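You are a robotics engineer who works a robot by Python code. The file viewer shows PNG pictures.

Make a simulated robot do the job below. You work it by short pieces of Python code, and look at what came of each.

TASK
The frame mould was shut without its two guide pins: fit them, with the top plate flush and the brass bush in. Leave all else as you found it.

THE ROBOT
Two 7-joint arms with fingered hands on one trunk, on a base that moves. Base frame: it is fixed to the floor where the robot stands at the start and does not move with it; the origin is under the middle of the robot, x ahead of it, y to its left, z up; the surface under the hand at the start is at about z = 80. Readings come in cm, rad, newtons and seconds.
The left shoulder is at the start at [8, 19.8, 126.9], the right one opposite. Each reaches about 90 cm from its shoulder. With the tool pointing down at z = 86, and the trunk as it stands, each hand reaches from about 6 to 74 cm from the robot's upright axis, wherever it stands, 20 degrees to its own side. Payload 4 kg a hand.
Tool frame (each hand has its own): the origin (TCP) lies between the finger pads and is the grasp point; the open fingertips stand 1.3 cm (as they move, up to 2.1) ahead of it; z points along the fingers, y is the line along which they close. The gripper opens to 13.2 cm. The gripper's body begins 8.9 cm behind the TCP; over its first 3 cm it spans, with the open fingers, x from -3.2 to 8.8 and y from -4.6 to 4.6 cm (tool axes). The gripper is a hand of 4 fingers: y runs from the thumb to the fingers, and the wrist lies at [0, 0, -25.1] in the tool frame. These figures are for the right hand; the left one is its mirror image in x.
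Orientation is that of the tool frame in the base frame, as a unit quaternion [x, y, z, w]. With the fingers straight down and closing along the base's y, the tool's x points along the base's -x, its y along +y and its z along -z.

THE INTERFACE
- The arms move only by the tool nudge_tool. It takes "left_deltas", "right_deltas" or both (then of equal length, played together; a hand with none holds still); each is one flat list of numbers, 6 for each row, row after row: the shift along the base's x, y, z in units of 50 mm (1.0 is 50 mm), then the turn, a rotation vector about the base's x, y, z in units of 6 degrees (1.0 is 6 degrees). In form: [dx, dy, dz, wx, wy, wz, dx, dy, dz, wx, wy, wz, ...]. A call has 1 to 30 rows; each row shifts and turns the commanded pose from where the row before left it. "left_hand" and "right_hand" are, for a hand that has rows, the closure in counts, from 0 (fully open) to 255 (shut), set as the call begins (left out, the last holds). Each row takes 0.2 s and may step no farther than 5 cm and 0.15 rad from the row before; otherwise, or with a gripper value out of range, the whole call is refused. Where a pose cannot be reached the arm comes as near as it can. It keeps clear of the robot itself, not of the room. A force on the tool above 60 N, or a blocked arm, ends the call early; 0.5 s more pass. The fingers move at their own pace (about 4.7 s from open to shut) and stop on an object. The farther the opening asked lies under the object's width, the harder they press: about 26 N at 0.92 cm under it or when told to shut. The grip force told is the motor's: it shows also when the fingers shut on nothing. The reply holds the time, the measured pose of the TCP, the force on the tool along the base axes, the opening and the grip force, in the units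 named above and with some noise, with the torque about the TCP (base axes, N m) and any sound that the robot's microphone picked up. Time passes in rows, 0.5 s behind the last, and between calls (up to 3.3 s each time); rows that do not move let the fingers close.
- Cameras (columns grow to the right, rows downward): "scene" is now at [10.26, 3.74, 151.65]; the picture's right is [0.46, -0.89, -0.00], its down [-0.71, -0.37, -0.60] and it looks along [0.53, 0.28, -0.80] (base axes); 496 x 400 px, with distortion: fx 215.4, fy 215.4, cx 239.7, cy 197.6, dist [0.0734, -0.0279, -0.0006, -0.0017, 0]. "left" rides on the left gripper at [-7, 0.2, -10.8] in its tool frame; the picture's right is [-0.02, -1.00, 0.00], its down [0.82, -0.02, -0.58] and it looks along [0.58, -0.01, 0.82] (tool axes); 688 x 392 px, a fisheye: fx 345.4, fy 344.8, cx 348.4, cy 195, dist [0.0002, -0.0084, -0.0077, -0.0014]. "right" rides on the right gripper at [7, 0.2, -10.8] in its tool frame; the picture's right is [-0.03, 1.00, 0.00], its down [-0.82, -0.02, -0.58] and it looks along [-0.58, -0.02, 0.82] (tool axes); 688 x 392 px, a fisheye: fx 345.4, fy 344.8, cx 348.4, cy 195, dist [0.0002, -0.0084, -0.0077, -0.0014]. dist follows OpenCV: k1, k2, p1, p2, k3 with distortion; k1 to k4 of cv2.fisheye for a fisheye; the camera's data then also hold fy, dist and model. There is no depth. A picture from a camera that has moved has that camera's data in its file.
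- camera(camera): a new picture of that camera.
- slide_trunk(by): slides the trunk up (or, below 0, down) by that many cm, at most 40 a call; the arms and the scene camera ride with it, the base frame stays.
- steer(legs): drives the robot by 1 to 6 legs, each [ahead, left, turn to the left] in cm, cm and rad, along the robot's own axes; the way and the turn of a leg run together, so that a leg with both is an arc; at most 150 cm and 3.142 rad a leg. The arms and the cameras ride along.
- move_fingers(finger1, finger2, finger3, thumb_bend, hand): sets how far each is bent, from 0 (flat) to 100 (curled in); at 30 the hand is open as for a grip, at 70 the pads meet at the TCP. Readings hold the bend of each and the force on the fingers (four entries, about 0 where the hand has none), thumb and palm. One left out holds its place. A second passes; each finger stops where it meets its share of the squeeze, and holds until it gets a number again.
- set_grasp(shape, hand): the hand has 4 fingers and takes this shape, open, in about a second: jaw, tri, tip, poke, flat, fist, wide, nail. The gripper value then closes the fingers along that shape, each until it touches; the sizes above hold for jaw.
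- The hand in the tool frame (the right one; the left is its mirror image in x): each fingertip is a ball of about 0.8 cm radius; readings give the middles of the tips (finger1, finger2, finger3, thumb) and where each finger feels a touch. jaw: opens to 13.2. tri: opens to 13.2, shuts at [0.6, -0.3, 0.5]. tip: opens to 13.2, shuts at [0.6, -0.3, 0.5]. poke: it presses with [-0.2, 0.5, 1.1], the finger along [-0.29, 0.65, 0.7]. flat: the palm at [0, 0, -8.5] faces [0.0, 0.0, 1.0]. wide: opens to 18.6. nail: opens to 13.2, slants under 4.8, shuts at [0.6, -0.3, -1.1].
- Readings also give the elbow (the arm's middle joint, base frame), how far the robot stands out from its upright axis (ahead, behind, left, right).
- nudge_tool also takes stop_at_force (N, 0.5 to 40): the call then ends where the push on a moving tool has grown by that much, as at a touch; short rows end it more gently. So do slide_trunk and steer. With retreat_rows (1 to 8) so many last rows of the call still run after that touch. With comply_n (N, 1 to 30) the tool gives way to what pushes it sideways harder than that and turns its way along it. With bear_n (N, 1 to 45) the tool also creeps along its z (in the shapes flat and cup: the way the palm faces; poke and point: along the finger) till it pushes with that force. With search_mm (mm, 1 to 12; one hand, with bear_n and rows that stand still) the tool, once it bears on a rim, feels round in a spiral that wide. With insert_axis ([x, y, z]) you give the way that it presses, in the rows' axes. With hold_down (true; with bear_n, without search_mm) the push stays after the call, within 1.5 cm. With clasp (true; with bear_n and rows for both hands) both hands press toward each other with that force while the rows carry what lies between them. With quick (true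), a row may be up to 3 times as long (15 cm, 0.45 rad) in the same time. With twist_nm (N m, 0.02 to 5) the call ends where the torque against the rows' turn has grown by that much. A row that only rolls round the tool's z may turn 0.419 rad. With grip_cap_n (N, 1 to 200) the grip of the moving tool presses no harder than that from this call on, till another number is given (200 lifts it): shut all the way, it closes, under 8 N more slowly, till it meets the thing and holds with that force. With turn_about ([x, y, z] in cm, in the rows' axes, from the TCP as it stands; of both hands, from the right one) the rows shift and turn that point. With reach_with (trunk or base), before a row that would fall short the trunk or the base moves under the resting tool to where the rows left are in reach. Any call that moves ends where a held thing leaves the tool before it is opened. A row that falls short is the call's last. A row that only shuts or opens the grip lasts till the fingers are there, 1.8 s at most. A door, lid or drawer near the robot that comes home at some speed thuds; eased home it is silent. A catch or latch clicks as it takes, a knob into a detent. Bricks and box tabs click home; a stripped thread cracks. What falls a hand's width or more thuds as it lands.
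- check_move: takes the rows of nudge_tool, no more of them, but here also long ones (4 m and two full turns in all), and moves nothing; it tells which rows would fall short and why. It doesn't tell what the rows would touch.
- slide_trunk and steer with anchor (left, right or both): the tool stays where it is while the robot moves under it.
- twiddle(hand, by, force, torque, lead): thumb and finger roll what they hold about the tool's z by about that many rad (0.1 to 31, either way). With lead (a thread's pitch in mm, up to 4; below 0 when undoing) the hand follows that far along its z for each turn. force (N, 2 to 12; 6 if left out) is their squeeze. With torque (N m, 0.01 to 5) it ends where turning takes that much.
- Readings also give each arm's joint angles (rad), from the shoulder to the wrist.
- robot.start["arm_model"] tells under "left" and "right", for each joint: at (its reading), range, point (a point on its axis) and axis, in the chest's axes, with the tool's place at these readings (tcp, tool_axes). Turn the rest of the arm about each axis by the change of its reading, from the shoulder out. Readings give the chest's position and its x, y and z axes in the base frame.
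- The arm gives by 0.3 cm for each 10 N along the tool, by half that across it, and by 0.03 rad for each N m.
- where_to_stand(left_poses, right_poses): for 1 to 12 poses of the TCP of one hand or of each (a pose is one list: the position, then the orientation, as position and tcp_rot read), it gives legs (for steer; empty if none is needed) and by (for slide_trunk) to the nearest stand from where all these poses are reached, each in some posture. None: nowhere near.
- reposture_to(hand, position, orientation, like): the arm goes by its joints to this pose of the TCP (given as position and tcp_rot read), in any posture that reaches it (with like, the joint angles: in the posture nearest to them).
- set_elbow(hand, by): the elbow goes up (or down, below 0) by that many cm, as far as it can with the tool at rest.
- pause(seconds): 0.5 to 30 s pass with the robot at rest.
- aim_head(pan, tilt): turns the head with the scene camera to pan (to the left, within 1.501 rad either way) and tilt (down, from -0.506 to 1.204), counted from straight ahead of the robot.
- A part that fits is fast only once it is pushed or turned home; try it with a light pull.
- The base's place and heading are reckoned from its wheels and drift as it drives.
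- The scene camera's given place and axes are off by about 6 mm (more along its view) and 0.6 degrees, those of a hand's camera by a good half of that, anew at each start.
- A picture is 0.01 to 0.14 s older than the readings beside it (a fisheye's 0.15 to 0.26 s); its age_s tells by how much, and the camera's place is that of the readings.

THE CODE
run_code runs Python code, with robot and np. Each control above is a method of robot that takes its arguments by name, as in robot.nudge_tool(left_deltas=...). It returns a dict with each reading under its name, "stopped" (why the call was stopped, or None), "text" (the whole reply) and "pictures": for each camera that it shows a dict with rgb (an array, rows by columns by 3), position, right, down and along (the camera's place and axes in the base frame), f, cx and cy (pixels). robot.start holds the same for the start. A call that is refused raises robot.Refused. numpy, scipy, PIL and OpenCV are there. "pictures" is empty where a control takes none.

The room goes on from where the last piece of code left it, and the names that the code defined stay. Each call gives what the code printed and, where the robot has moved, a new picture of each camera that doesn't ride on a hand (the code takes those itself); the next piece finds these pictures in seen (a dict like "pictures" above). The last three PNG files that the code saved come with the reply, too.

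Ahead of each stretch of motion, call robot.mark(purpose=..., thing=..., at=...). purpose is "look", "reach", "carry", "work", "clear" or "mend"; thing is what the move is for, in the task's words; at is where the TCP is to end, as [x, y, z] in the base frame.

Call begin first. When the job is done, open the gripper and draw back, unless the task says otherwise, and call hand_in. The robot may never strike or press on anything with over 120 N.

Request:
begin()

```text
The code runs in /workdir/runs/start0.
time_s: 0.0
left_position: [38.97, 43.87, 94.4]
left_tcp_rot: [-0.001, 1.0, 0.0, 0.0]
left_ft_force: [0.4, 0.5, -0.7]
left_wrist_torque: [0.0, 0.02, -0.07]
left_gripper_width: 13.18
left_grip_force: 0.0
left_shape: jaw
left_bend: [30.0, 30.0, 30.0, 30.0]
left_finger forces: [0.1, 0.0, 0.0, 0.0, 0.1, 0.0]
left_fingertips: [[-1.74, 7.41, 0.58], [1.73, 7.39, 0.5], [1.85, -7.36, 0.54], [-1.72, -7.39, 0.45]]
left_joint angles: [0.665, -0.438, 1.665, 0.81, 1.203, -2.761, 2.108]
left_elbow: [15.73, 26.03, 109.39]
right_position: [61.91, -4.48, 102.79]
right_tcp_rot: [0.0, 1.0, 0.0, 0.0]
right_ft_force: [0.2, -0.2, 0.3]
right_wrist_torque: [-0.01, -0.02, -0.01]
right_gripper_width: 13.19
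right_grip_force: 0.0
right_shape: jaw
right_bend: [30.0, 30.0, 30.0, 30.0]
right_finger forces: [0.0, 0.0, 0.1, 0.0, 0.1, 0.0]
right_fingertips: [[1.81, 7.37, 0.51], [-1.77, 7.43, 0.43], [-1.81, -7.32, 0.54], [1.8, -7.41, 0.53]]
right_joint angles: [-0.274, 0.66, 0.894, 0.51, 1.843, 2.864, 0.546]
right_elbow: [33.98, -12.34, 116.94]
trunk travel left (down, up): [-67.8, 16.2]
robot x, y, heading: [0.2, 0.26, 0.002]
stands out: [68.0, 27.5, 52.2, 28.0]
chest position: [0.28, 0.16, 126.89]
chest axes: [[1.0, 0.0, -0.0025], [0.0, 1.0, -0.001], [0.0025, 0.001, 1.0]]
head pan, tilt: [0.482, 0.927]
at 0 s; pictures: scene
```

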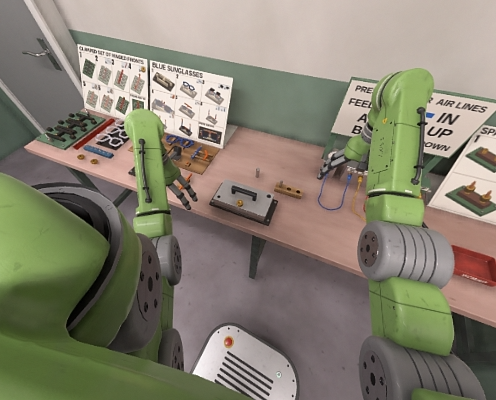

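```python
from PIL import Image
import cv2, json
def save(p,name,scale=1,crop=None):
    im=Image.fromarray(p['rgb'])
    if crop: im=im.crop(crop)
    if scale!=1: im=im.resize((int(im.width*scale),int(im.height*scale)),Image.LANCZOS)
    im.save(name)
s=robot.camera(camera='scene'); l=robot.camera(camera='left'); r=robot.camera(camera='right')
print(s.keys())
P=s['pictures']['scene']
print({k:v for k,v in P.items() if k!='rgb'})
save(P,'s.png',6,(180,140,340,250))
save(l['pictures']['left'],'l.png',1.5); save(r['pictures']['right'],'r.png',1.5)
print({k:v for k,v in l['pictures']['left'].items() if k!='rgb'})
print(robot.start['arm_model'])
```

```text
dict_keys(['stopped', 'text', 'taken', 'pictures'])
{'position': array([ 10.26,   3.74, 151.65]), 'right': array([ 4.626e-01, -8.866e-01, -3.000e-04]), 'down': array([-0.7106, -0.3706, -0.5981]), 'along': array([ 0.5302,  0.2768, -0.8014]), 'f': 215.4, 'cx': 239.7, 'cy': 197.6, 'fy': 215.4, 'dist': array([ 0.0734, -0.0279, -0.0006, -0.0017,  0.    ]), 'model': 'radial', 'age_s': 0.03}
{'position': array([ 45.85,  43.97, 105.21]), 'right': array([ 2.350e-02, -9.997e-01, -6.000e-04]), 'down': array([-0.8164, -0.0195,  0.5772]), 'along': array([-0.5771, -0.0131, -0.8166]), 'f': 345.4, 'cx': 348.4, 'cy': 195.0, 'fy': 344.8, 'dist': array([ 0.0002, -0.0084, -0.0077, -0.0014]), 'model': 'fisheye', 'age_s': 0.195}
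{'left': {'at': [0.66532, -0.43843, 1.66487, 0.80913, 1.20253, -2.76059, 2.10766], 'range': [[-1.8675, 1.8675], [-1.15192, 2.16421], [-0.45379, 1.65806], [0.03491, 2.56563], [-2.86234, 2.86234], [-2.86234, 2.86234], [-3.00197, 3.00197]], 'point': [[7.66, 19.61, 10.06], [7.68, 19.62, 0.05], [2.11, 15.24, -15.17], [15.51, 25.75, -17.41], [23.64, 32.13, -16.23], [38.21, 43.58, -6.88], [38.24, 43.59, -13.88]], 'axis': [[-0.0025, -0.001, 1.0], [0.6173, -0.7867, 0.0007], [0.6173, -0.7867, 0.0007], [0.6173, -0.7867, 0.0007], [-0.7022, -0.5514, -0.4504], [-0.4453, -0.7453, 0.4963], [-0.0042, -0.0027, 1.0]], 'slides': [False, False, False, False, False, False, False], 'tcp': [38.32, 43.64, -32.02], 'tool_axes': [[-1.0, 0.0005, -0.0042], [0.0005, 1.0, 0.0027], [0.0042, 0.0027, -1.0]]}, 'right': {'at': [-0.27402, 0.65939, 0.89274, 0.51051, 1.84342, 2.86356, 0.54681], 'range': [[-1.8675, 1.8675], [-1.15192, 2.16421], [-0.45379, 1.65806], [0.03491, 2.56563], [-2.86234, 2.86234], [-2.86234, 2.86234], [-3.00197, 3.00197]], 'point': [[7.66, -19.89, 10.02], [7.68, -19.88, 0.01], [17.62, -17.08, -13.23], [33.84, -12.52, -9.9], [43.76, -9.74, -8.43], [61.34, -4.8, 1.42], [61.37, -4.79, -5.58]], 'axis': [[0.0025, 0.001, -1.0], [0.2706, -0.9627, -0.0003], [0.2706, -0.9627, -0.0003], [0.2706, -0.9627, -0.0003], [0.8474, 0.2381, 0.4747], [0.7418, 0.4508, -0.4965], [0.0041, 0.0013, -1.0]], 'slides': [False, False, False, False, False, False, False], 'tcp': [61.45, -4.76, -23.72], 'tool_axes': [[-1.0, 0.0001, -0.0041], [0.0001, 1.0, 0.0013], [0.0041, 0.0013, -1.0]]}}
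at 0 s; pictures: s.png, l.png, r.png
```

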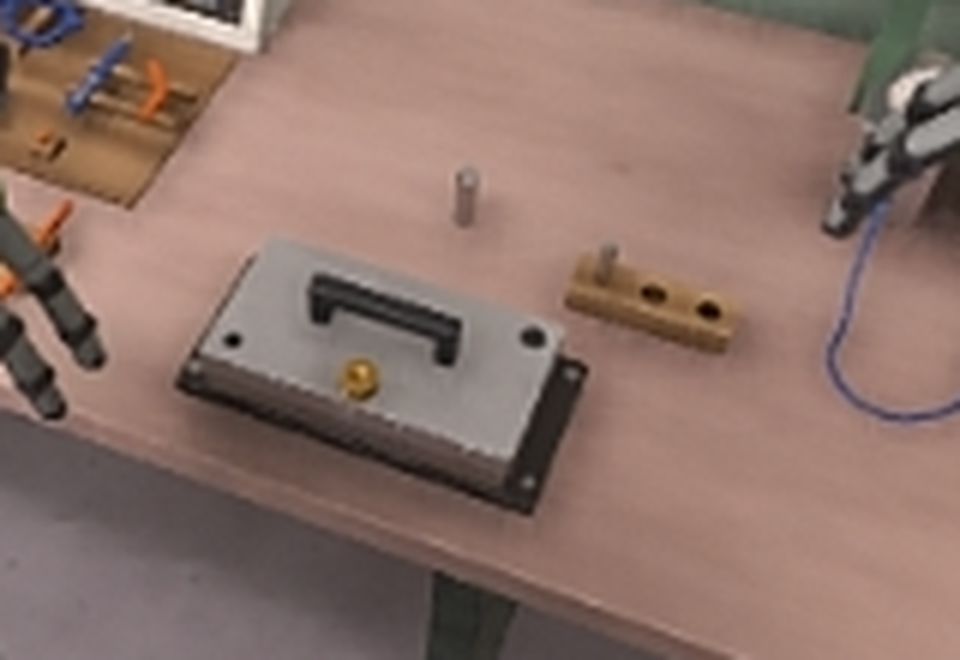

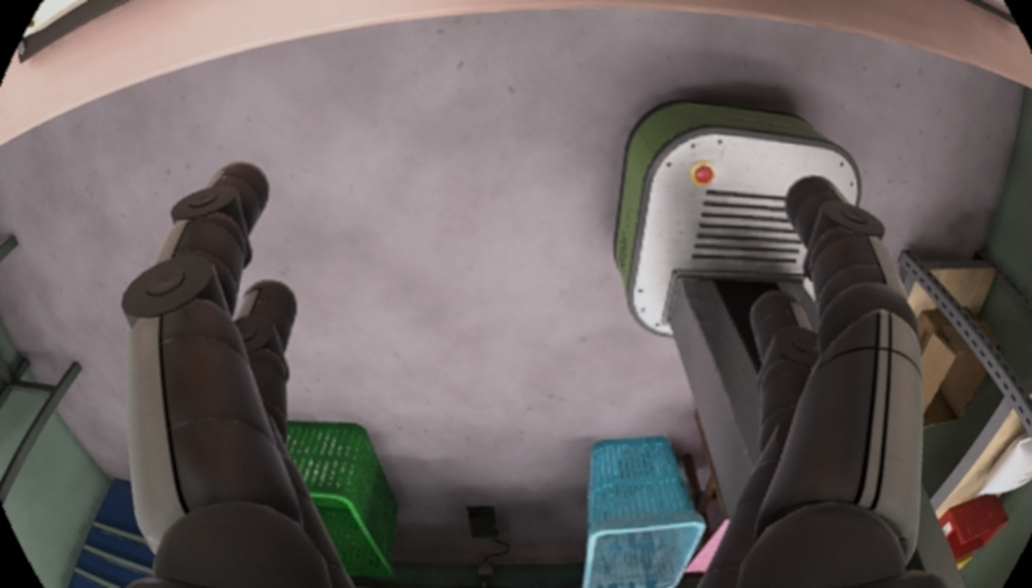

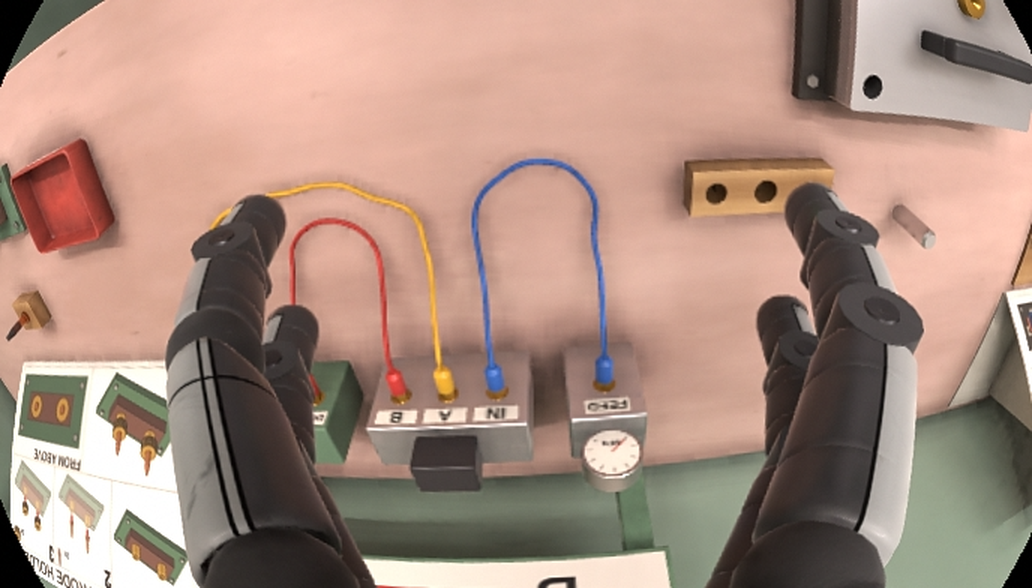

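```python
from scipy.spatial.transform import Rotation as Rot
def K(p): return np.array([[p['f'],0,p['cx']],[0,p['fy'],p['cy']],[0,0,1.]])
def RC(p): 
    R=np.array([p['right'],p['down'],p['along']]).T
    u,_,vt=np.linalg.svd(R); return u@vt
def ray(p,u,v):
    pt=np.array([[[u,v]]],float)
    if p['model']=='fisheye': n=cv2.fisheye.undistortPoints(pt,K(p),np.array(p['dist']))[0,0]
    else: n=cv2.undistortPoints(pt,K(p),np.array(p['dist']))[0,0]
    d=RC(p)@np.array([n[0],n[1],1]); return d/np.linalg.norm(d)
def onz(p,u,v,z):
    d=ray(p,u,v); o=np.array(p['position']); return o+d*(z-o[2])/d[2]
def proj(p,X):
    X=np.atleast_2d(np.array(X,float)); c=(X-p['position'])@RC(p)
    if p['model']=='fisheye': q=cv2.fisheye.projectPoints(c.reshape(-1,1,3),np.zeros(3),np.zeros(3),K(p),np.array(p['dist']))[0]
    else: q=cv2.projectPoints(c.reshape(-1,1,3),np.zeros(3),np.zeros(3),K(p),np.array(p['dist']))[0]
    return q.reshape(-1,2)
def tri(obs):
    A=np.zeros((3,3));b=np.zeros(3);L=[]
    for p,u,v in obs:
        d=ray(p,u,v);M=np.eye(3)-np.outer(d,d);A+=M;b+=M@p['position'];L.append((M,p['position']))
    X=np.linalg.solve(A,b); return X,[round(float(np.linalg.norm(M@(X-o))),2) for M,o in L]
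def snap(cam,n=6):
    ps=[robot.camera(camera=cam)['pictures'][cam] for _ in range(n)]
    p=dict(ps[-1]); p['rgb']=np.mean([q['rgb'].astype(float) for q in ps],0).round().astype(np.uint8)
    for k in ['position','right','down','along']: p[k]=np.mean([q[k] for q in ps],0)
    return p
np.set_printoptions(precision=2,suppress=True)
S0=snap('scene',10); R0=snap('right',10)
save(S0,'s.png',3); save(S0,'s2.png',10,(200,155,320,235)); save(R0,'r.png',5,(440,0,688,190))
```

```text
at 0 s; pictures: s.png, s2.png, r.png
```

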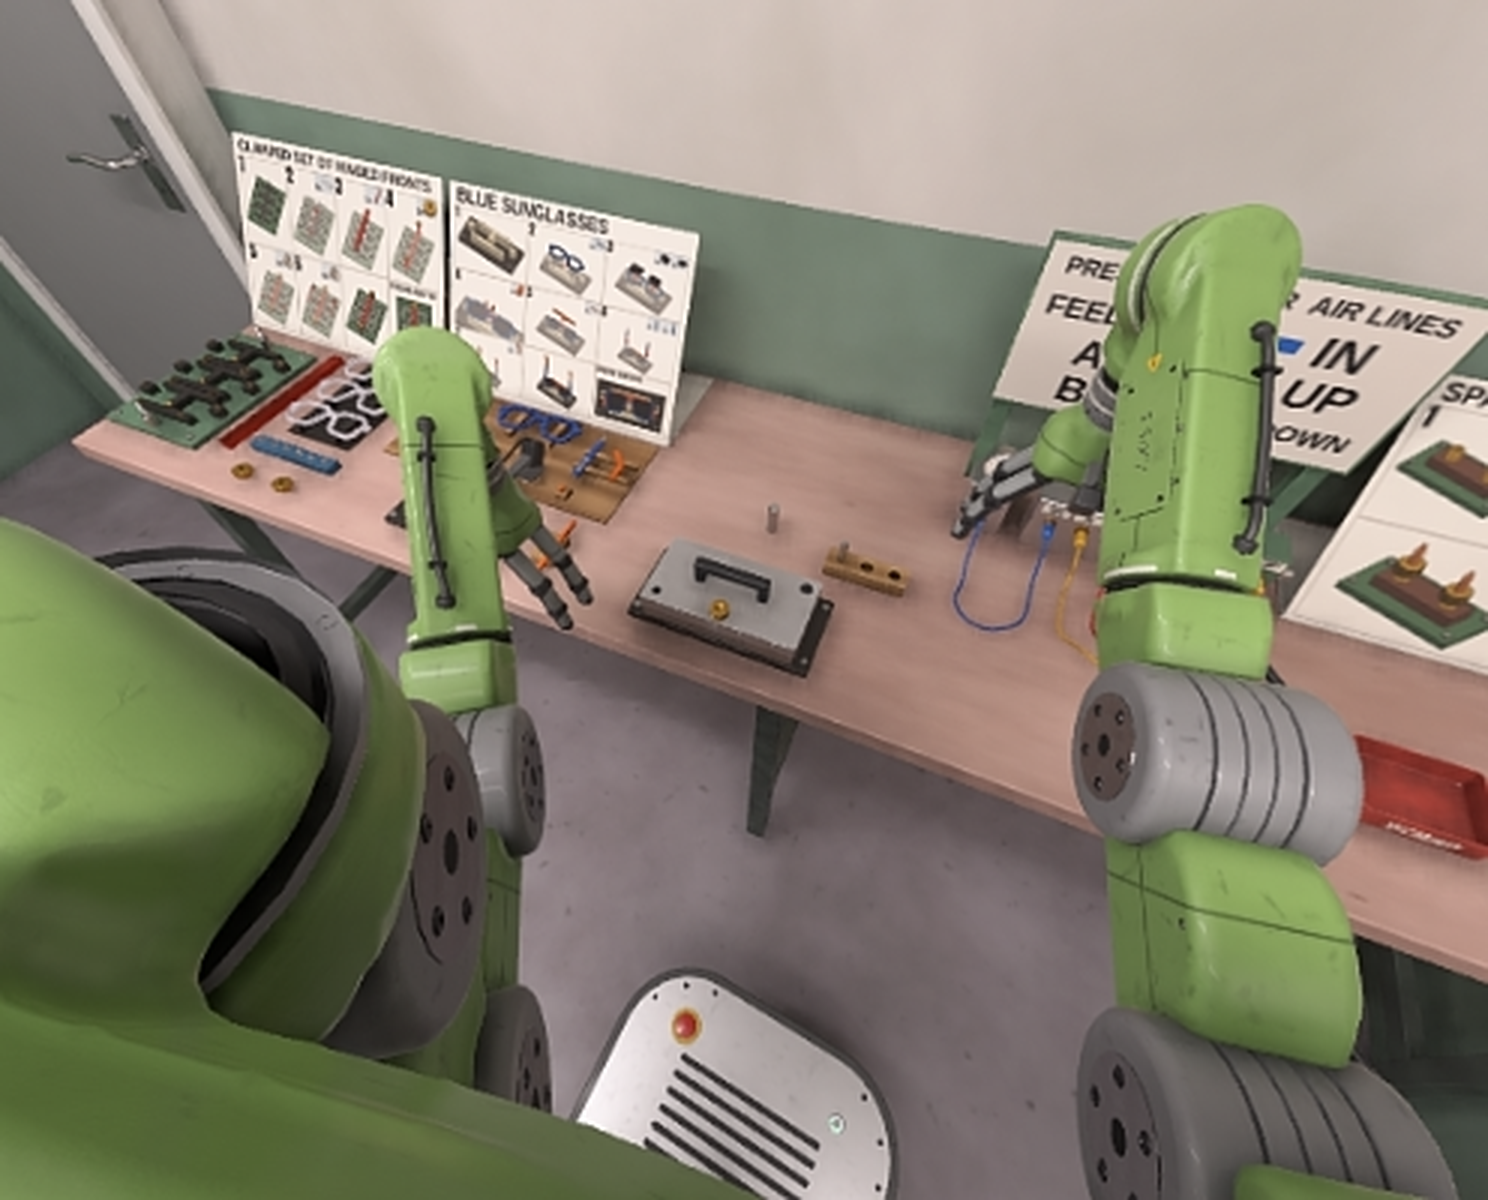

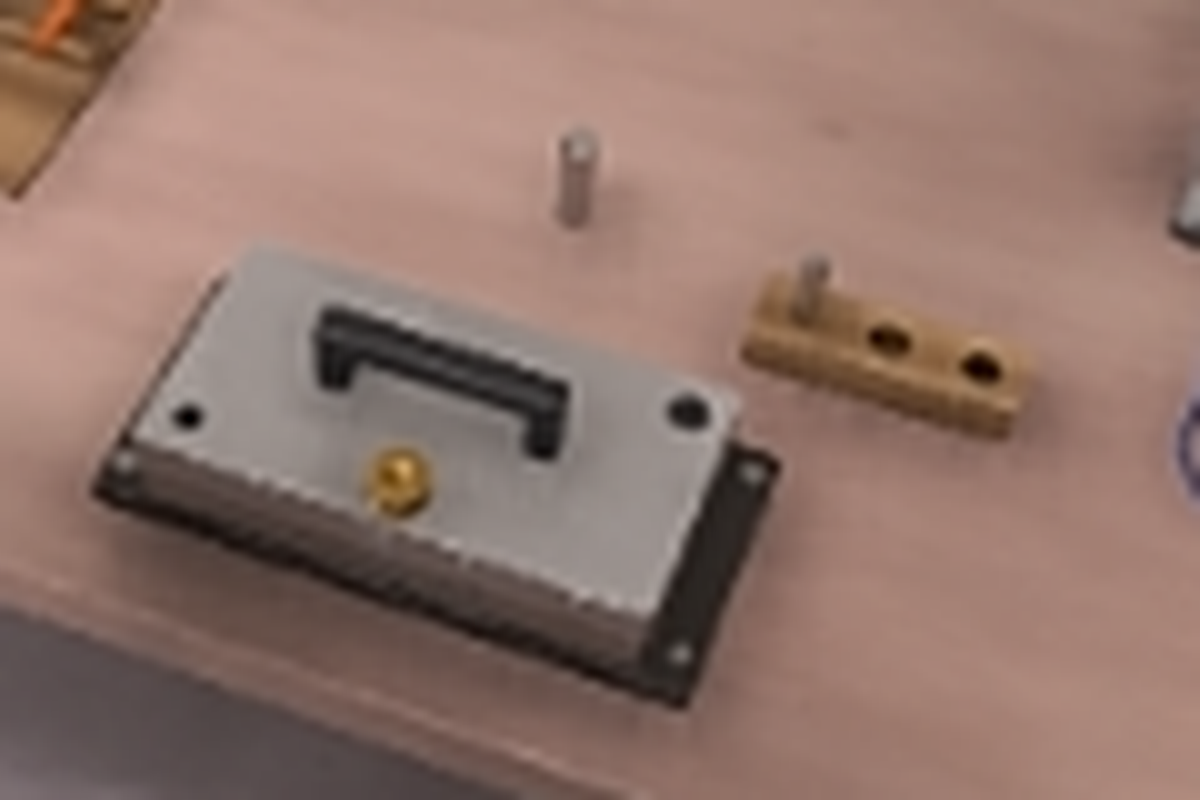

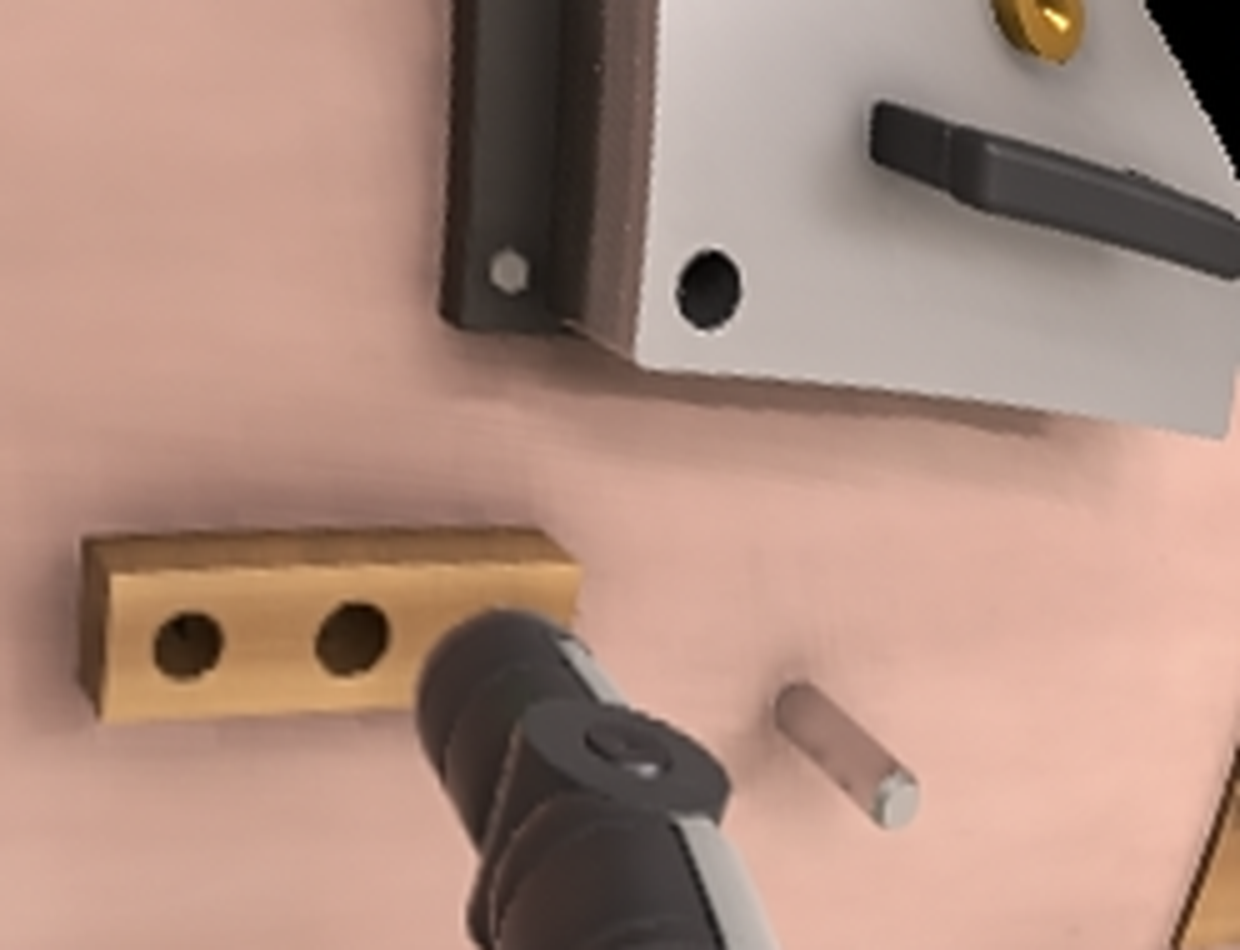

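```python
def px(crop,sc): return lambda x,y:(crop[0]+(x+.5)/sc-.5,crop[1]+(y+.5)/sc-.5)
a=px((200,155),10); b=px((440,0),5)
F={'holeR':((688,411),(709,289)),'corner FR':((741,400),(637,364)),'corner FL':((252,240),(1224,438)),'screwFR':((752,470),(509,271)),
'pinA top':((579,145),(897,802)),'pinA bot':((573,215),(797,706)),'blk h3':((982,367),(188,645)),'blk h2':((888,339),(352,638)),'bush':((399,478),(1045,15)),'base FR':((780,458),(458,328)),
'blkFR':((1038,357),(106,722)),'blkNR':((1016,408),(110,574)),'blkNL':((745,325),(580,565))}
for k,(s_,r_) in F.items():
    print(k,*tri([(S0,*a(*s_)),(R0,*b(*r_))]))
```

```text
holeR [59.54 17.09 85.99] [0.05, 0.05]
corner FR [61.17 15.61 85.89] [0.08, 0.08]
corner FL [59.72 36.45 85.67] [0.02, 0.02]
screwFR [60.4  14.37 82.82] [0.05, 0.05]
pinA top [70.51 26.74 85.88] [0.05, 0.05]
pinA bot [70.43 26.67 81.47] [0.16, 0.16]
blk h3 [68.38  7.95 84.03] [0.11, 0.11]
blk h2 [68.32 11.78 83.65] [0.14, 0.14]
bush [51.6  25.46 86.27] [0.1, 0.1]
base FR [61.84 13.69 82.29] [0.06, 0.06]
blkFR [69.87  6.24 84.24] [0.05, 0.05]
blkNR [66.87  6.09 84.21] [0.13, 0.13]
blkNL [66.48 17.21 83.44] [0.18, 0.18]
at 0 s; pictures: none, as the robot has not moved
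```

```python
for k,uv,z in [('NL',(130,440),85.8),('NR',(650,615),85.8),('FR',(741,400),85.8),('FL',(252,240),85.8),('holeL',(187,416),85.8),('holeR',(688,411),85.8),('bush',(399,484),86.2),
 ('baseNL',(92,485),82.3),('baseNR',(688,700),82.3),('baseFR',(780,458),82.3),('baseFL',(220,277),82.3),('pinB top',(815,268),86.3),('pinB bot',(803,312),83.8),('pinA bot',(573,215),81),('hand L',(335,378),85.8),('hand R',(542,447),85.8),('edge1',(0,572),81),('edge2',(630,790),81)]:
    print(k,onz(S0,*a(*uv),z))
def rect(p,z,x0,x1,y0,y1,ppc=30):
    # top view: up = +x, left = +y
    xs=x1-(np.arange(int((x1-x0)*ppc))+.5)/ppc; ys=y1-(np.arange(int((y1-y0)*ppc))+.5)/ppc
    X,Y=np.meshgrid(xs,ys,indexing='ij'); q=proj(p,np.c_[X.ravel(),Y.ravel(),np.full(X.size,z)]).astype(np.float32)
    im=cv2.remap(p['rgb'],q[:,0].reshape(X.shape),q[:,1].reshape(X.shape),cv2.INTER_CUBIC)
    return im
def grid(im,x0,x1,y0,y1,ppc,step=1):
    im=im.copy()
    for x in np.arange(np.ceil(x0/step)*step,x1,step):
        r_=int((x1-x)*ppc); cv2.line(im,(0,r_),(8,r_),(255,255,0),1); cv2.putText(im,'%g'%x,(10,r_+4),0,.4,(255,255,0),1)
        for y in np.arange(np.ceil(y0/step)*step,y1,step): cv2.circle(im,(int((y1-y)*ppc),r_),1,(0,255,255),-1)
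    for y in np.arange(np.ceil(y0/step)*step,y1,step):
        c=int((y1-y)*ppc); cv2.line(im,(c,0),(c,8),(255,255,0),1); cv2.putText(im,'%g'%y,(c-8,20),0,.4,(255,255,0),1)
    return im
def top(p,z,box,name,ppc=30,step=1): Image.fromarray(grid(rect(p,z,*box,ppc),*box,ppc,step)).save(name)
top(S0,85.8,(44,76,2,42),'t1.png',28,2); top(R0,85.8,(44,76,2,42),'t2.png',28,2)
```

```text
NL [48.66 35.42 85.8 ]
NR [50.63 14.78 85.8 ]
FR [61.17 15.57 85.8 ]
FL [59.6  36.38 85.8 ]
holeL [50.64 34.09 85.8 ]
holeR [59.73 17.17 85.8 ]
bush [51.31 25.28 86.2 ]
baseNL [48.13 37.25 82.3 ]
baseNR [50.06 12.67 82.3 ]
baseFR [61.88 13.73 82.3 ]
baseFL [59.78 38.27 82.3 ]
pinB top [68.33 15.39 86.3 ]
pinB bot [68.1  15.41 83.8 ]
pinA bot [71.03 26.92 81.  ]
hand L [54.88 29.95 85.8 ]
hand R [55.59 21.4  85.8 ]
edge1 [43.69 38.81 81.  ]
edge2 [46.39 13.25 81.  ]
at 0 s; pictures: t1.png, t2.png
```

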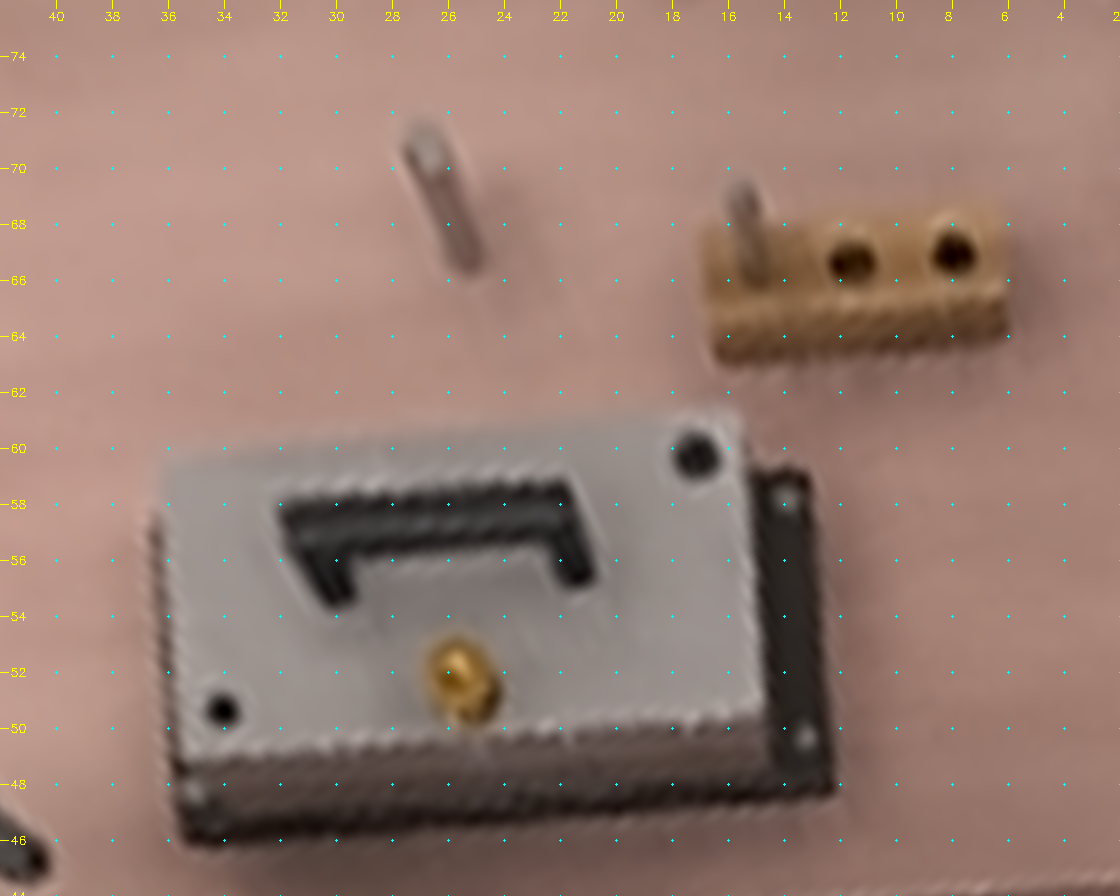

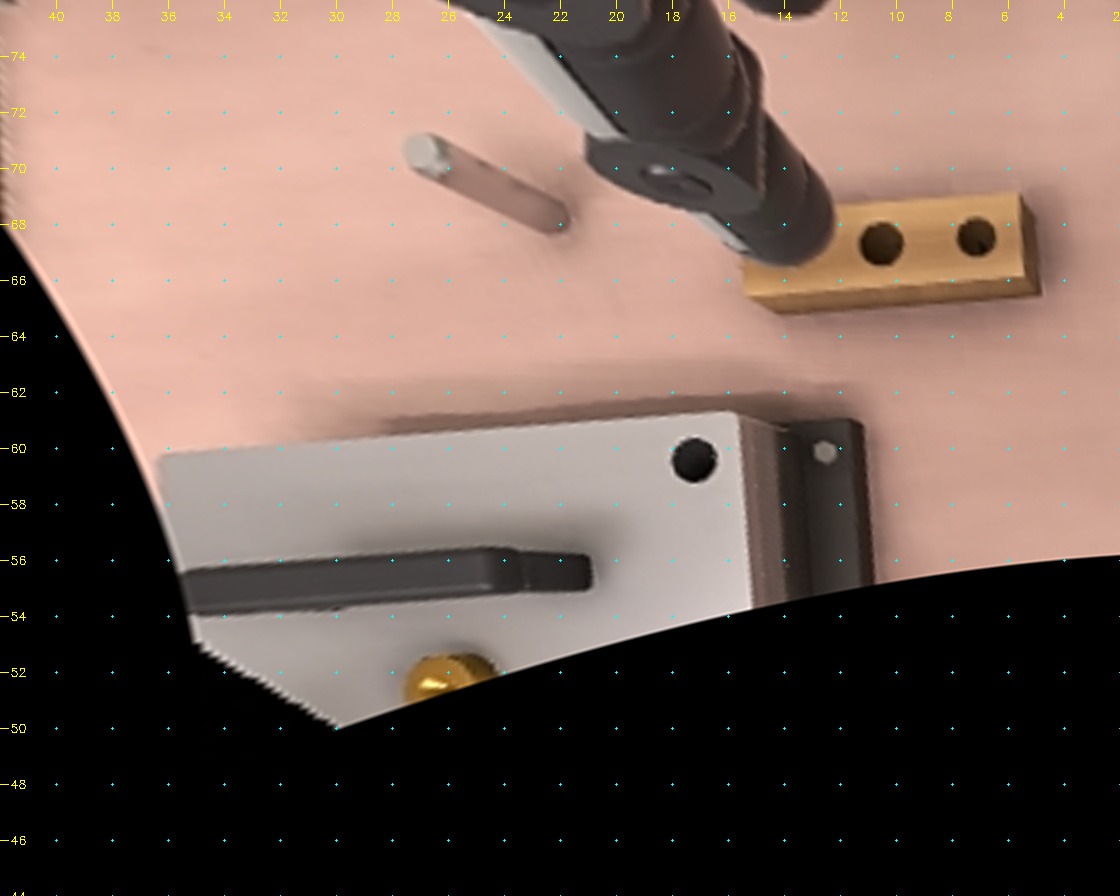

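```python
L0=np.array([38.97,43.87,94.4])
for tgt in [(70.5,26.7,85),(68.7,26.7,85),(68.3,15.4,85.5),(59.6,17.1,88),(50.6,34.1,88)]:
    d=(np.array(tgt)-L0)/5
    r=robot.check_move(left_deltas=[*d,0,0,0]); print(tgt,r['text'])
q=[0,1,0,0]
print(robot.where_to_stand(left_poses=[[70.5,26.7,85]+q,[70.5,26.7,95]+q,[68.3,15.4,85]+q,[59.6,17.1,88]+q,[50.6,34.1,88]+q])['text'])
```

```text
(70.5, 26.7, 85) every row is in reach
left fingertips at the last pose, as now bent (base frame): [[72.0, 34.0, 84.7], [68.4, 34.0, 84.7], [68.4, 19.2, 84.7], [72.0, 19.2, 84.7]]
(68.7, 26.7, 85) every row is in reach
left fingertips at the last pose, as now bent (base frame): [[70.2, 34.0, 84.7], [66.6, 34.0, 84.7], [66.6, 19.2, 84.7], [70.2, 19.2, 84.7]]
(68.3, 15.4, 85.5) every row is in reach
left fingertips at the last pose, as now bent (base frame): [[69.8, 22.7, 85.2], [66.2, 22.7, 85.2], [66.2, 7.9, 85.2], [69.8, 7.9, 85.2]]
(59.6, 17.1, 88) every row is in reach
left fingertips at the last pose, as now bent (base frame): [[61.1, 24.4, 87.7], [57.5, 24.4, 87.7], [57.5, 9.6, 87.7], [61.1, 9.6, 87.7]]
(50.6, 34.1, 88) every row is in reach
left fingertips at the last pose, as now bent (base frame): [[52.1, 41.4, 87.7], [48.5, 41.4, 87.7], [48.5, 26.6, 87.7], [52.1, 26.6, 87.7]]
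legs: [[15.0, 0.0, 0.0]]
by: 0.0
at 0 s; pictures: scene
```

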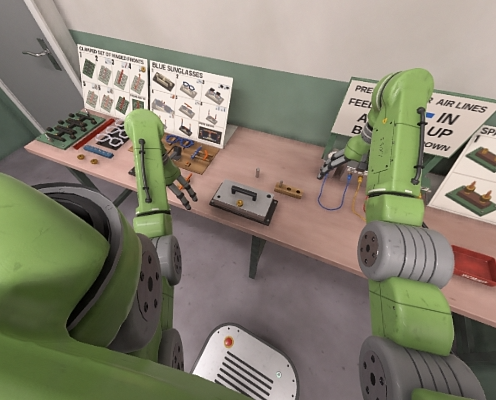

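```python
robot.mark(purpose='reach',thing='thick guide pin',at=[70.5,26.7,85.5])
r=robot.set_grasp(shape='tri',hand='left'); print(r['text']); print(r.keys())
p=snap('left',2); save(p,'l.png',1.5)
```

```text
time_s: 0.9
left_position: [38.97, 43.85, 94.42]
left_tcp_rot: [-0.001, 1.0, 0.0, 0.0]
left_ft_force: [0.1, -0.2, 1.3]
left_wrist_torque: [-0.01, -0.01, -0.01]
left_gripper_width: 13.18
left_grip_force: 0.0
left_shape: tri
left_bend: [30.0, 30.0, 30.0, 30.0]
left_finger forces: [0.1, 0.1, 0.0, 0.0, 0.1, 0.0]
left_fingertips: [[-1.74, 7.41, 0.58], [1.73, 7.39, 0.5], [1.85, -7.36, 0.54], [-1.72, -7.39, 0.45]]
left_joint angles: [0.665, -0.438, 1.667, 0.805, 1.204, -2.761, 2.108]
left_elbow: [15.73, 26.03, 109.39]
right_position: [61.87, -4.46, 102.8]
right_tcp_rot: [0.0, 1.0, -0.001, 0.0]
right_ft_force: [0.0, -0.3, -0.9]
right_wrist_torque: [-0.01, -0.01, 0.0]
right_gripper_width: 13.19
right_grip_force: 0.1
right_shape: jaw
right_bend: [30.0, 30.0, 30.0, 30.0]
right_finger forces: [0.0, 0.0, 0.0, 0.0, 0.1, 0.0]
right_fingertips: [[1.81, 7.37, 0.51], [-1.77, 7.43, 0.43], [-1.81, -7.32, 0.54], [1.8, -7.41, 0.53]]
right_joint angles: [-0.274, 0.66, 0.895, 0.506, 1.841, 2.866, 0.546]
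right_elbow: [33.98, -12.34, 116.94]
trunk travel left (down, up): [-67.8, 16.2]
robot x, y, heading: [0.2, 0.26, 0.002]
stands out: [68.0, 27.5, 52.2, 28.0]
chest position: [0.28, 0.15, 126.89]
chest axes: [[1.0, 0.0, -0.0025], [0.0, 1.0, -0.001], [0.0025, 0.001, 1.0]]
head pan, tilt: [0.482, 0.927]
dict_keys(['stopped', 'text', 'time_s', 'left_position', 'left_tcp_rot', 'left_ft_force', 'left_wrist_torque', 'left_gripper_width', 'left_grip_force', 'left_shape', 'left_bend', 'left_finger forces', 'left_fingertips', 'left_joint angles', 'left_elbow', 'right_position', 'right_tcp_rot', 'right_ft_force', 'right_wrist_torque', 'right_gripper_width', 'right_grip_force', 'right_shape', 'right_bend', 'right_finger forces', 'right_fingertips', 'right_joint angles', 'right_elbow', 'trunk travel left (down, up)', 'robot x, y, heading', 'stands out', 'chest position', 'chest axes', 'head pan, tilt', 'pictures'])
at 1 s; pictures: scene, l.png
```

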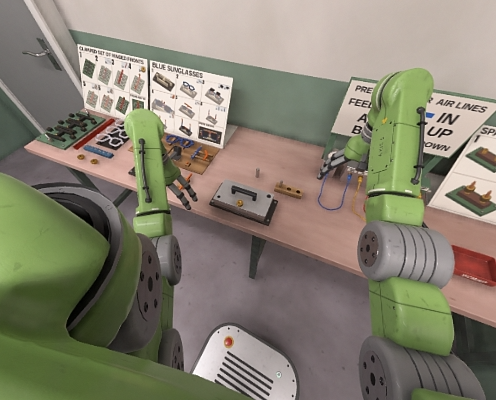

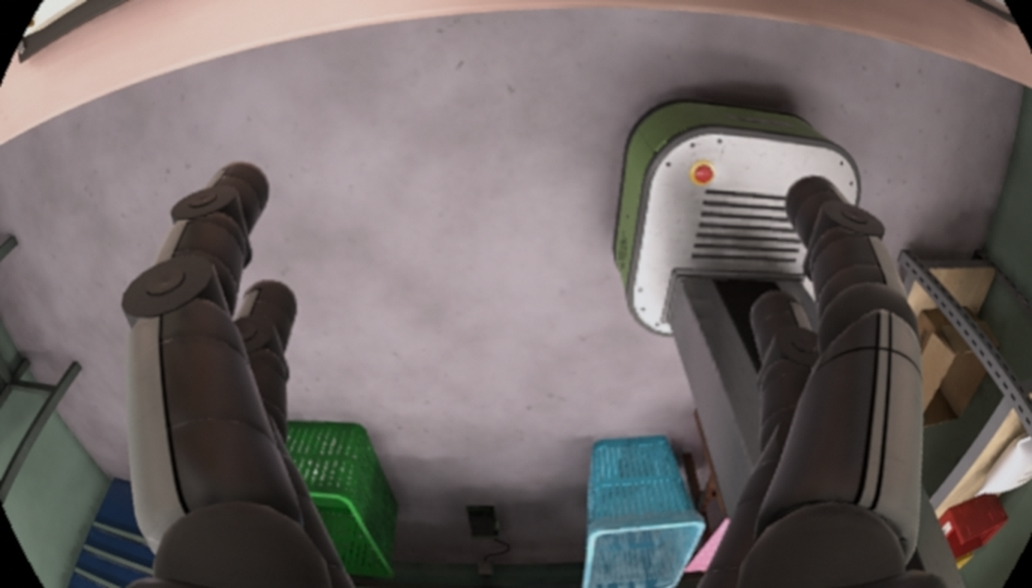

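```python
ST={'r':r}
def show(r,h='left'):
    ST['r']=r
    print('stopped:',r['stopped'],'| t',r['time_s'])
    for k in ['position','tcp_rot','ft_force','wrist_torque','gripper_width','grip_force','bend','finger forces','fingertips','joint angles']:
        print(' ',k,np.array(r[h+'_'+k]).round(3).tolist())
    print('  chest',r['chest position'])
    known=('time_s','left_','right_','trunk travel','robot x','stands out','chest','head pan')
    std=set(['position','tcp_rot','ft_force','wrist_torque','gripper_width','grip_force','shape','bend','finger forces','fingertips','joint angles','elbow'])
    for ln in r['text'].split('\n'):
        if not ln.startswith(known): print('  >>',ln)
        elif ln.startswith(h+'_') and ln.split(':')[0][len(h)+1:] not in std: print('  >>',ln)
def rows_path(p0,pts,step=3.0,rv=None,minn=2):
    P=np.array([p0]+list(pts),float); seg=np.linalg.norm(np.diff(P,axis=0),axis=1); s=np.r_[0,np.cumsum(seg)]
    rv=np.zeros(3) if rv is None else np.array(rv,float)
    n=int(max(minn,np.ceil(1.3*s[-1]/step),np.ceil(1.3*np.linalg.norm(rv)/0.13))); n=min(n,30)
    t=np.linspace(0,1,n+1); e=0.5*t+0.5*(0.5-0.5*np.cos(np.pi*t))
    Q=np.array([np.interp(e*s[-1],s,P[:,i]) for i in range(3)]).T
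    return np.c_[np.diff(Q,axis=0)/5,np.outer(np.diff(e),rv)/np.radians(6)]
def go(pts,h='left',step=3.0,rv=None,hand=None,still=0,minn=2,**kw):
    pts=np.atleast_2d(np.array(pts,float))
    R=rows_path(np.array(ST['r'][h+'_position']),pts,step,rv,minn)
    if still: R=np.r_[R,np.zeros((still,6))]
    a_={h+'_deltas':[float(x) for x in R.ravel()]}
    if hand is not None: a_[h+'_hand']=int(hand)
    r=robot.nudge_tool(**a_,**kw); show(r,h); return r
r=go([45.9,34.1,94.0],hand=150)
L1=snap('left',8); save(L1,'l.png',2); save(L1,'l2.png',10,(300,0,400,70))
```

```text
stopped: None | t 3.2
  position [45.56, 34.11, 94.22]
  tcp_rot [-0.001, 1.0, 0.0, 0.0]
  ft_force [0.8, 0.2, 0.9]
  wrist_torque [0.0, 0.03, -0.02]
  gripper_width 5.42
  grip_force 0.0
  bend [54.0, 54.0, 54.0, 53.0]
  finger forces [0.0, 0.0, 0.0, 0.1, 0.1, 0.0]
  fingertips [[-1.78, 3.49, 0.48], [1.84, 3.52, 0.52], [1.83, -3.51, 0.47], [-1.75, -3.44, 0.47]]
  joint angles [0.365, -0.393, 1.681, 0.723, 1.14, -2.69, 2.346]
  chest [0.35, 0.15, 126.49]
  >> left joints allow a turn about the tool's z of: [5.411, -0.524]
at 3 s; pictures: scene, l.png, l2.png
```

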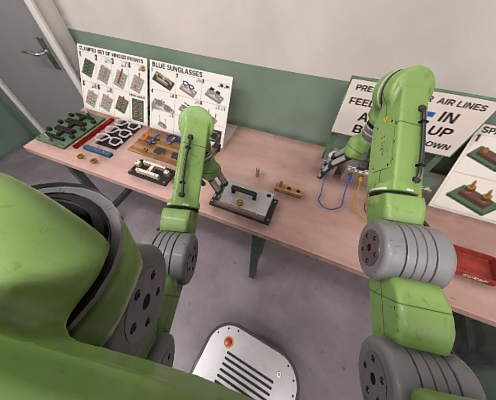

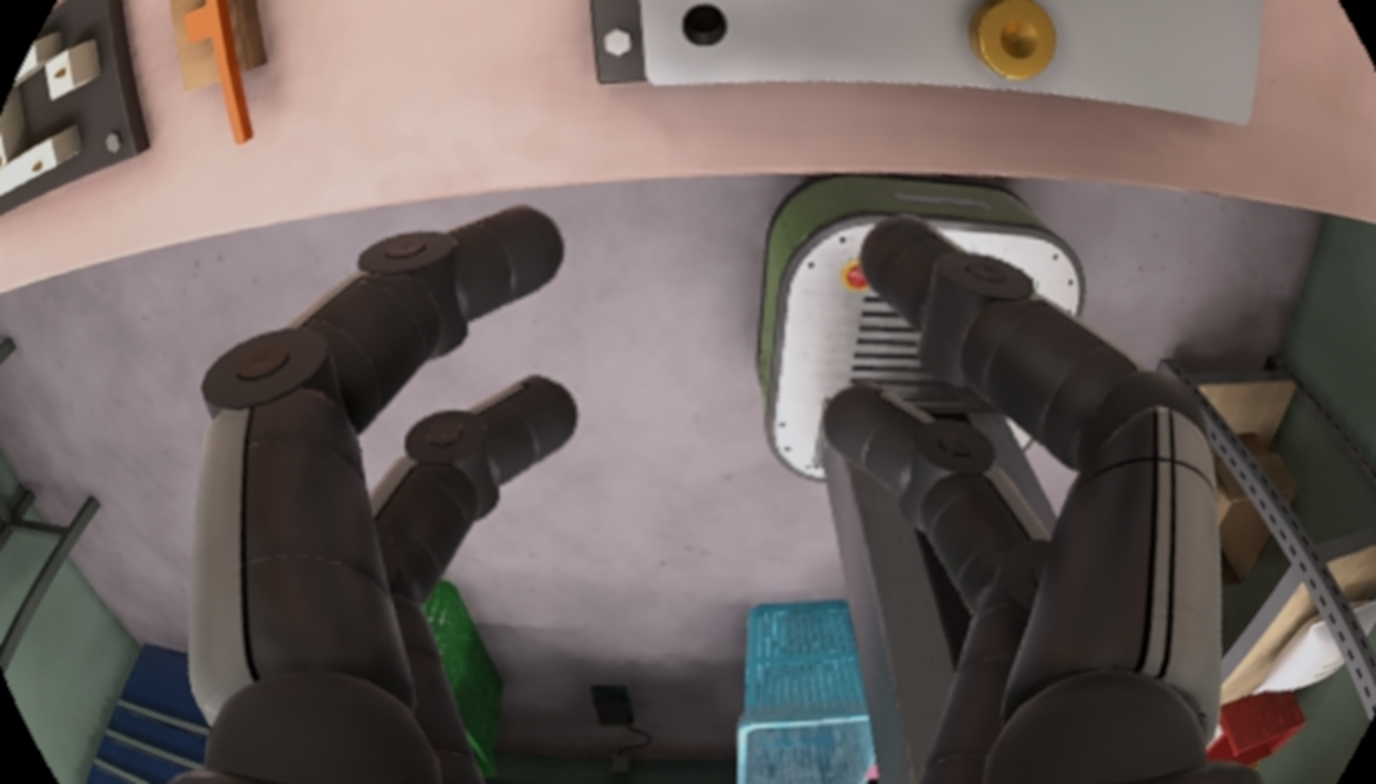

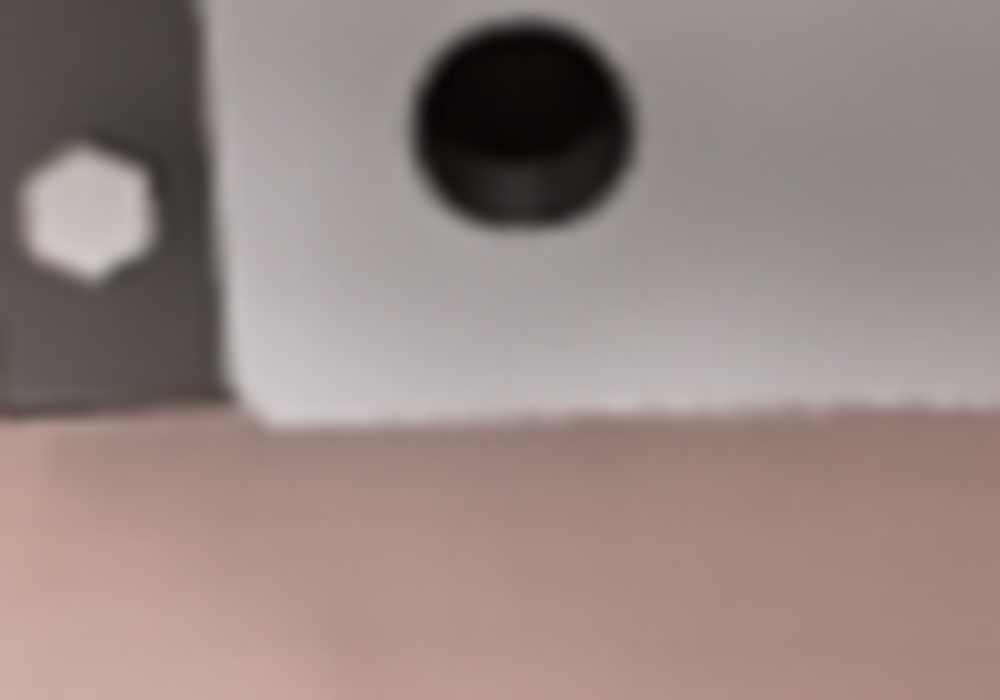

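```python
def snapf(cam,n=20):
    ps=[robot.camera(camera=cam)['pictures'][cam] for _ in range(n)]
    p=dict(ps[-1]); p['f32']=np.mean([q['rgb'].astype(float) for q in ps],0); p['rgb']=p['f32'].round().astype(np.uint8)
    for k in ['position','right','down','along']: p[k]=np.mean([q[k] for q in ps],0)
    return p
def dark(p,crop,name,sc=20,lo=0,hi=50):
    g=p['f32'].mean(2)[crop[1]:crop[3],crop[0]:crop[2]]
    g=cv2.resize(g,None,fx=sc,fy=sc,interpolation=cv2.INTER_CUBIC)
    Image.fromarray((np.clip((g-lo)/(hi-lo),0,1)**.7*255).astype(np.uint8)).save(name)
L1=snapf('left',24)
dark(L1,(334,0,372,30),'d.png',20,3,55)
c=px((300,0),10)
print(tri([(S0,*a(187,416)),(L1,*c(524,123))]))
print(onz(L1,*c(410,123),85.8),onz(L1,*c(638,123),85.8))
c2=px((0,0),2)
print('NL',tri([(S0,*a(130,440)),(L1,*c(230,430))]),'NR',tri([(S0,*a(650,615)),(L1,*c2(1250,124))]))
print(L1['position'],L1['along'])
```

```text
(array([50.86, 34.11, 85.54]), [0.12, 0.12])
[50.94 34.62 85.8 ] [50.97 33.41 85.8 ]
NL (array([49.05, 35.66, 85.17]), [0.06, 0.06]) NR (array([50.79, 14.83, 85.52]), [0.01, 0.01])
[ 52.58  34.24 104.92] [-0.58 -0.01 -0.82]
at 3 s; pictures: d.png
```

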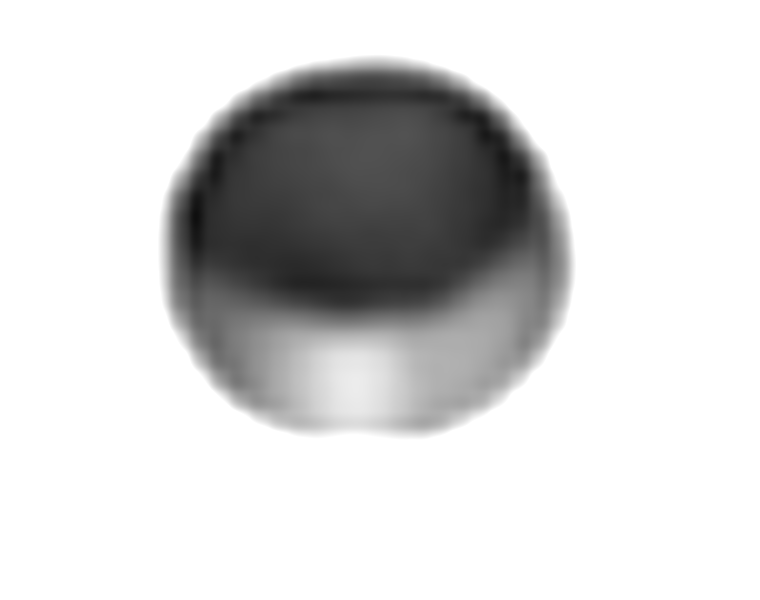

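```python
r=ST['r']
def toolR(r,h='left'): return Rot.from_quat(r[h+'_tcp_rot']).as_matrix()
def onx_tool(p,r,u,v,xt):
    Rm=toolR(r); o=Rm.T@(p['position']-np.array(r['left_position'])); d=Rm.T@ray(p,u,v); return o+d*(xt-o[0])/d[0]
for nm,uv,xt in [('f1 dist',(405,250),-2.8),('f1 mid',(262,362),-2.85),('th dist',(982,270),-2.8),('f2 dist',(440,435),0.8),('f3 dist',(955,443),0.8)]:
    print(nm,onx_tool(L1,r,*c2(*uv),xt))
print(robot.check_move(left_deltas=[0,0,0,0,0,0])['text'])
d=(np.array([66.5,15.4,90])-r['left_position'])/5
print(robot.check_move(left_deltas=[*d,0,0,0,0,0,-.8,0,0,0])['text'])
d=(np.array([72.4,26.7,91])-r['left_position'])/5
print(robot.check_move(left_deltas=[*d,0,0,-30,0,0,-1,0,0,0])['text'])
```

```text
f1 dist [-2.8   4.74 -0.98]
f1 mid [-2.85  5.5  -4.38]
th dist [-2.8  -4.48 -1.3 ]
f2 dist [ 0.8   4.7  -1.25]
f3 dist [ 0.8  -4.9  -1.22]
every row is in reach
left fingertips at the last pose, as now bent (base frame): [[47.4, 37.5, 93.7], [43.8, 37.5, 93.7], [43.8, 30.5, 93.7], [47.4, 30.5, 93.7]]
every row is in reach
left fingertips at the last pose, as now bent (base frame): [[68.3, 18.8, 85.5], [64.7, 18.8, 85.5], [64.7, 11.8, 85.5], [68.3, 11.8, 85.5]]
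left hand would fall short: row 1, 2 (row 1: the arm is stretched; short by 0.9 cm and 0.087 rad; the last pose is in reach with the trunk moved by -15.0 cm; with reach_with the robot looks for a place from which the rows are in reach)
left fingertips at the last pose, as now bent (base frame): [[70.6, 23.1, 85.5], [74.2, 23.1, 85.5], [74.2, 30.1, 85.5], [70.6, 30.1, 85.5]]
at 3 s; pictures: scene
```

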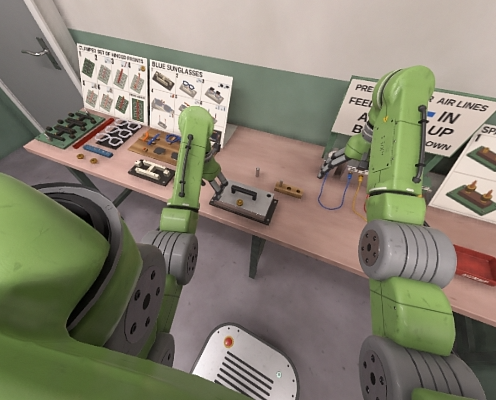

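```python
robot.mark(purpose='reach',thing='thin guide pin',at=[66.5,15.4,86.0])
L1['r']=ST['r']
r=go([59.0,22.0,94.0],hand=185)
L2=snapf('left',12); L2['r']=r; save(L2,'l.png',2)
```

```text
stopped: None | t 5.3
  position [59.17, 21.74, 93.99]
  tcp_rot [0.0, 1.0, 0.001, -0.002]
  ft_force [-0.1, 0.1, -0.3]
  wrist_torque [-0.02, -0.02, 0.01]
  gripper_width 3.7
  grip_force 0.2
  bend [59.0, 59.0, 59.0, 59.0]
  finger forces [0.0, 0.0, 0.1, 0.0, 0.1, 0.0]
  fingertips [[-1.87, 2.61, 0.49], [1.79, 2.63, 0.54], [1.81, -2.61, 0.43], [-1.75, -2.57, 0.53]]
  joint angles [0.038, 0.229, 1.283, 0.393, 0.944, -2.45, 2.478]
  chest [0.42, 0.04, 126.39]
  >> left joints allow a turn about the tool's z of: [5.76, -0.698]
at 5 s; pictures: scene, l.png
```

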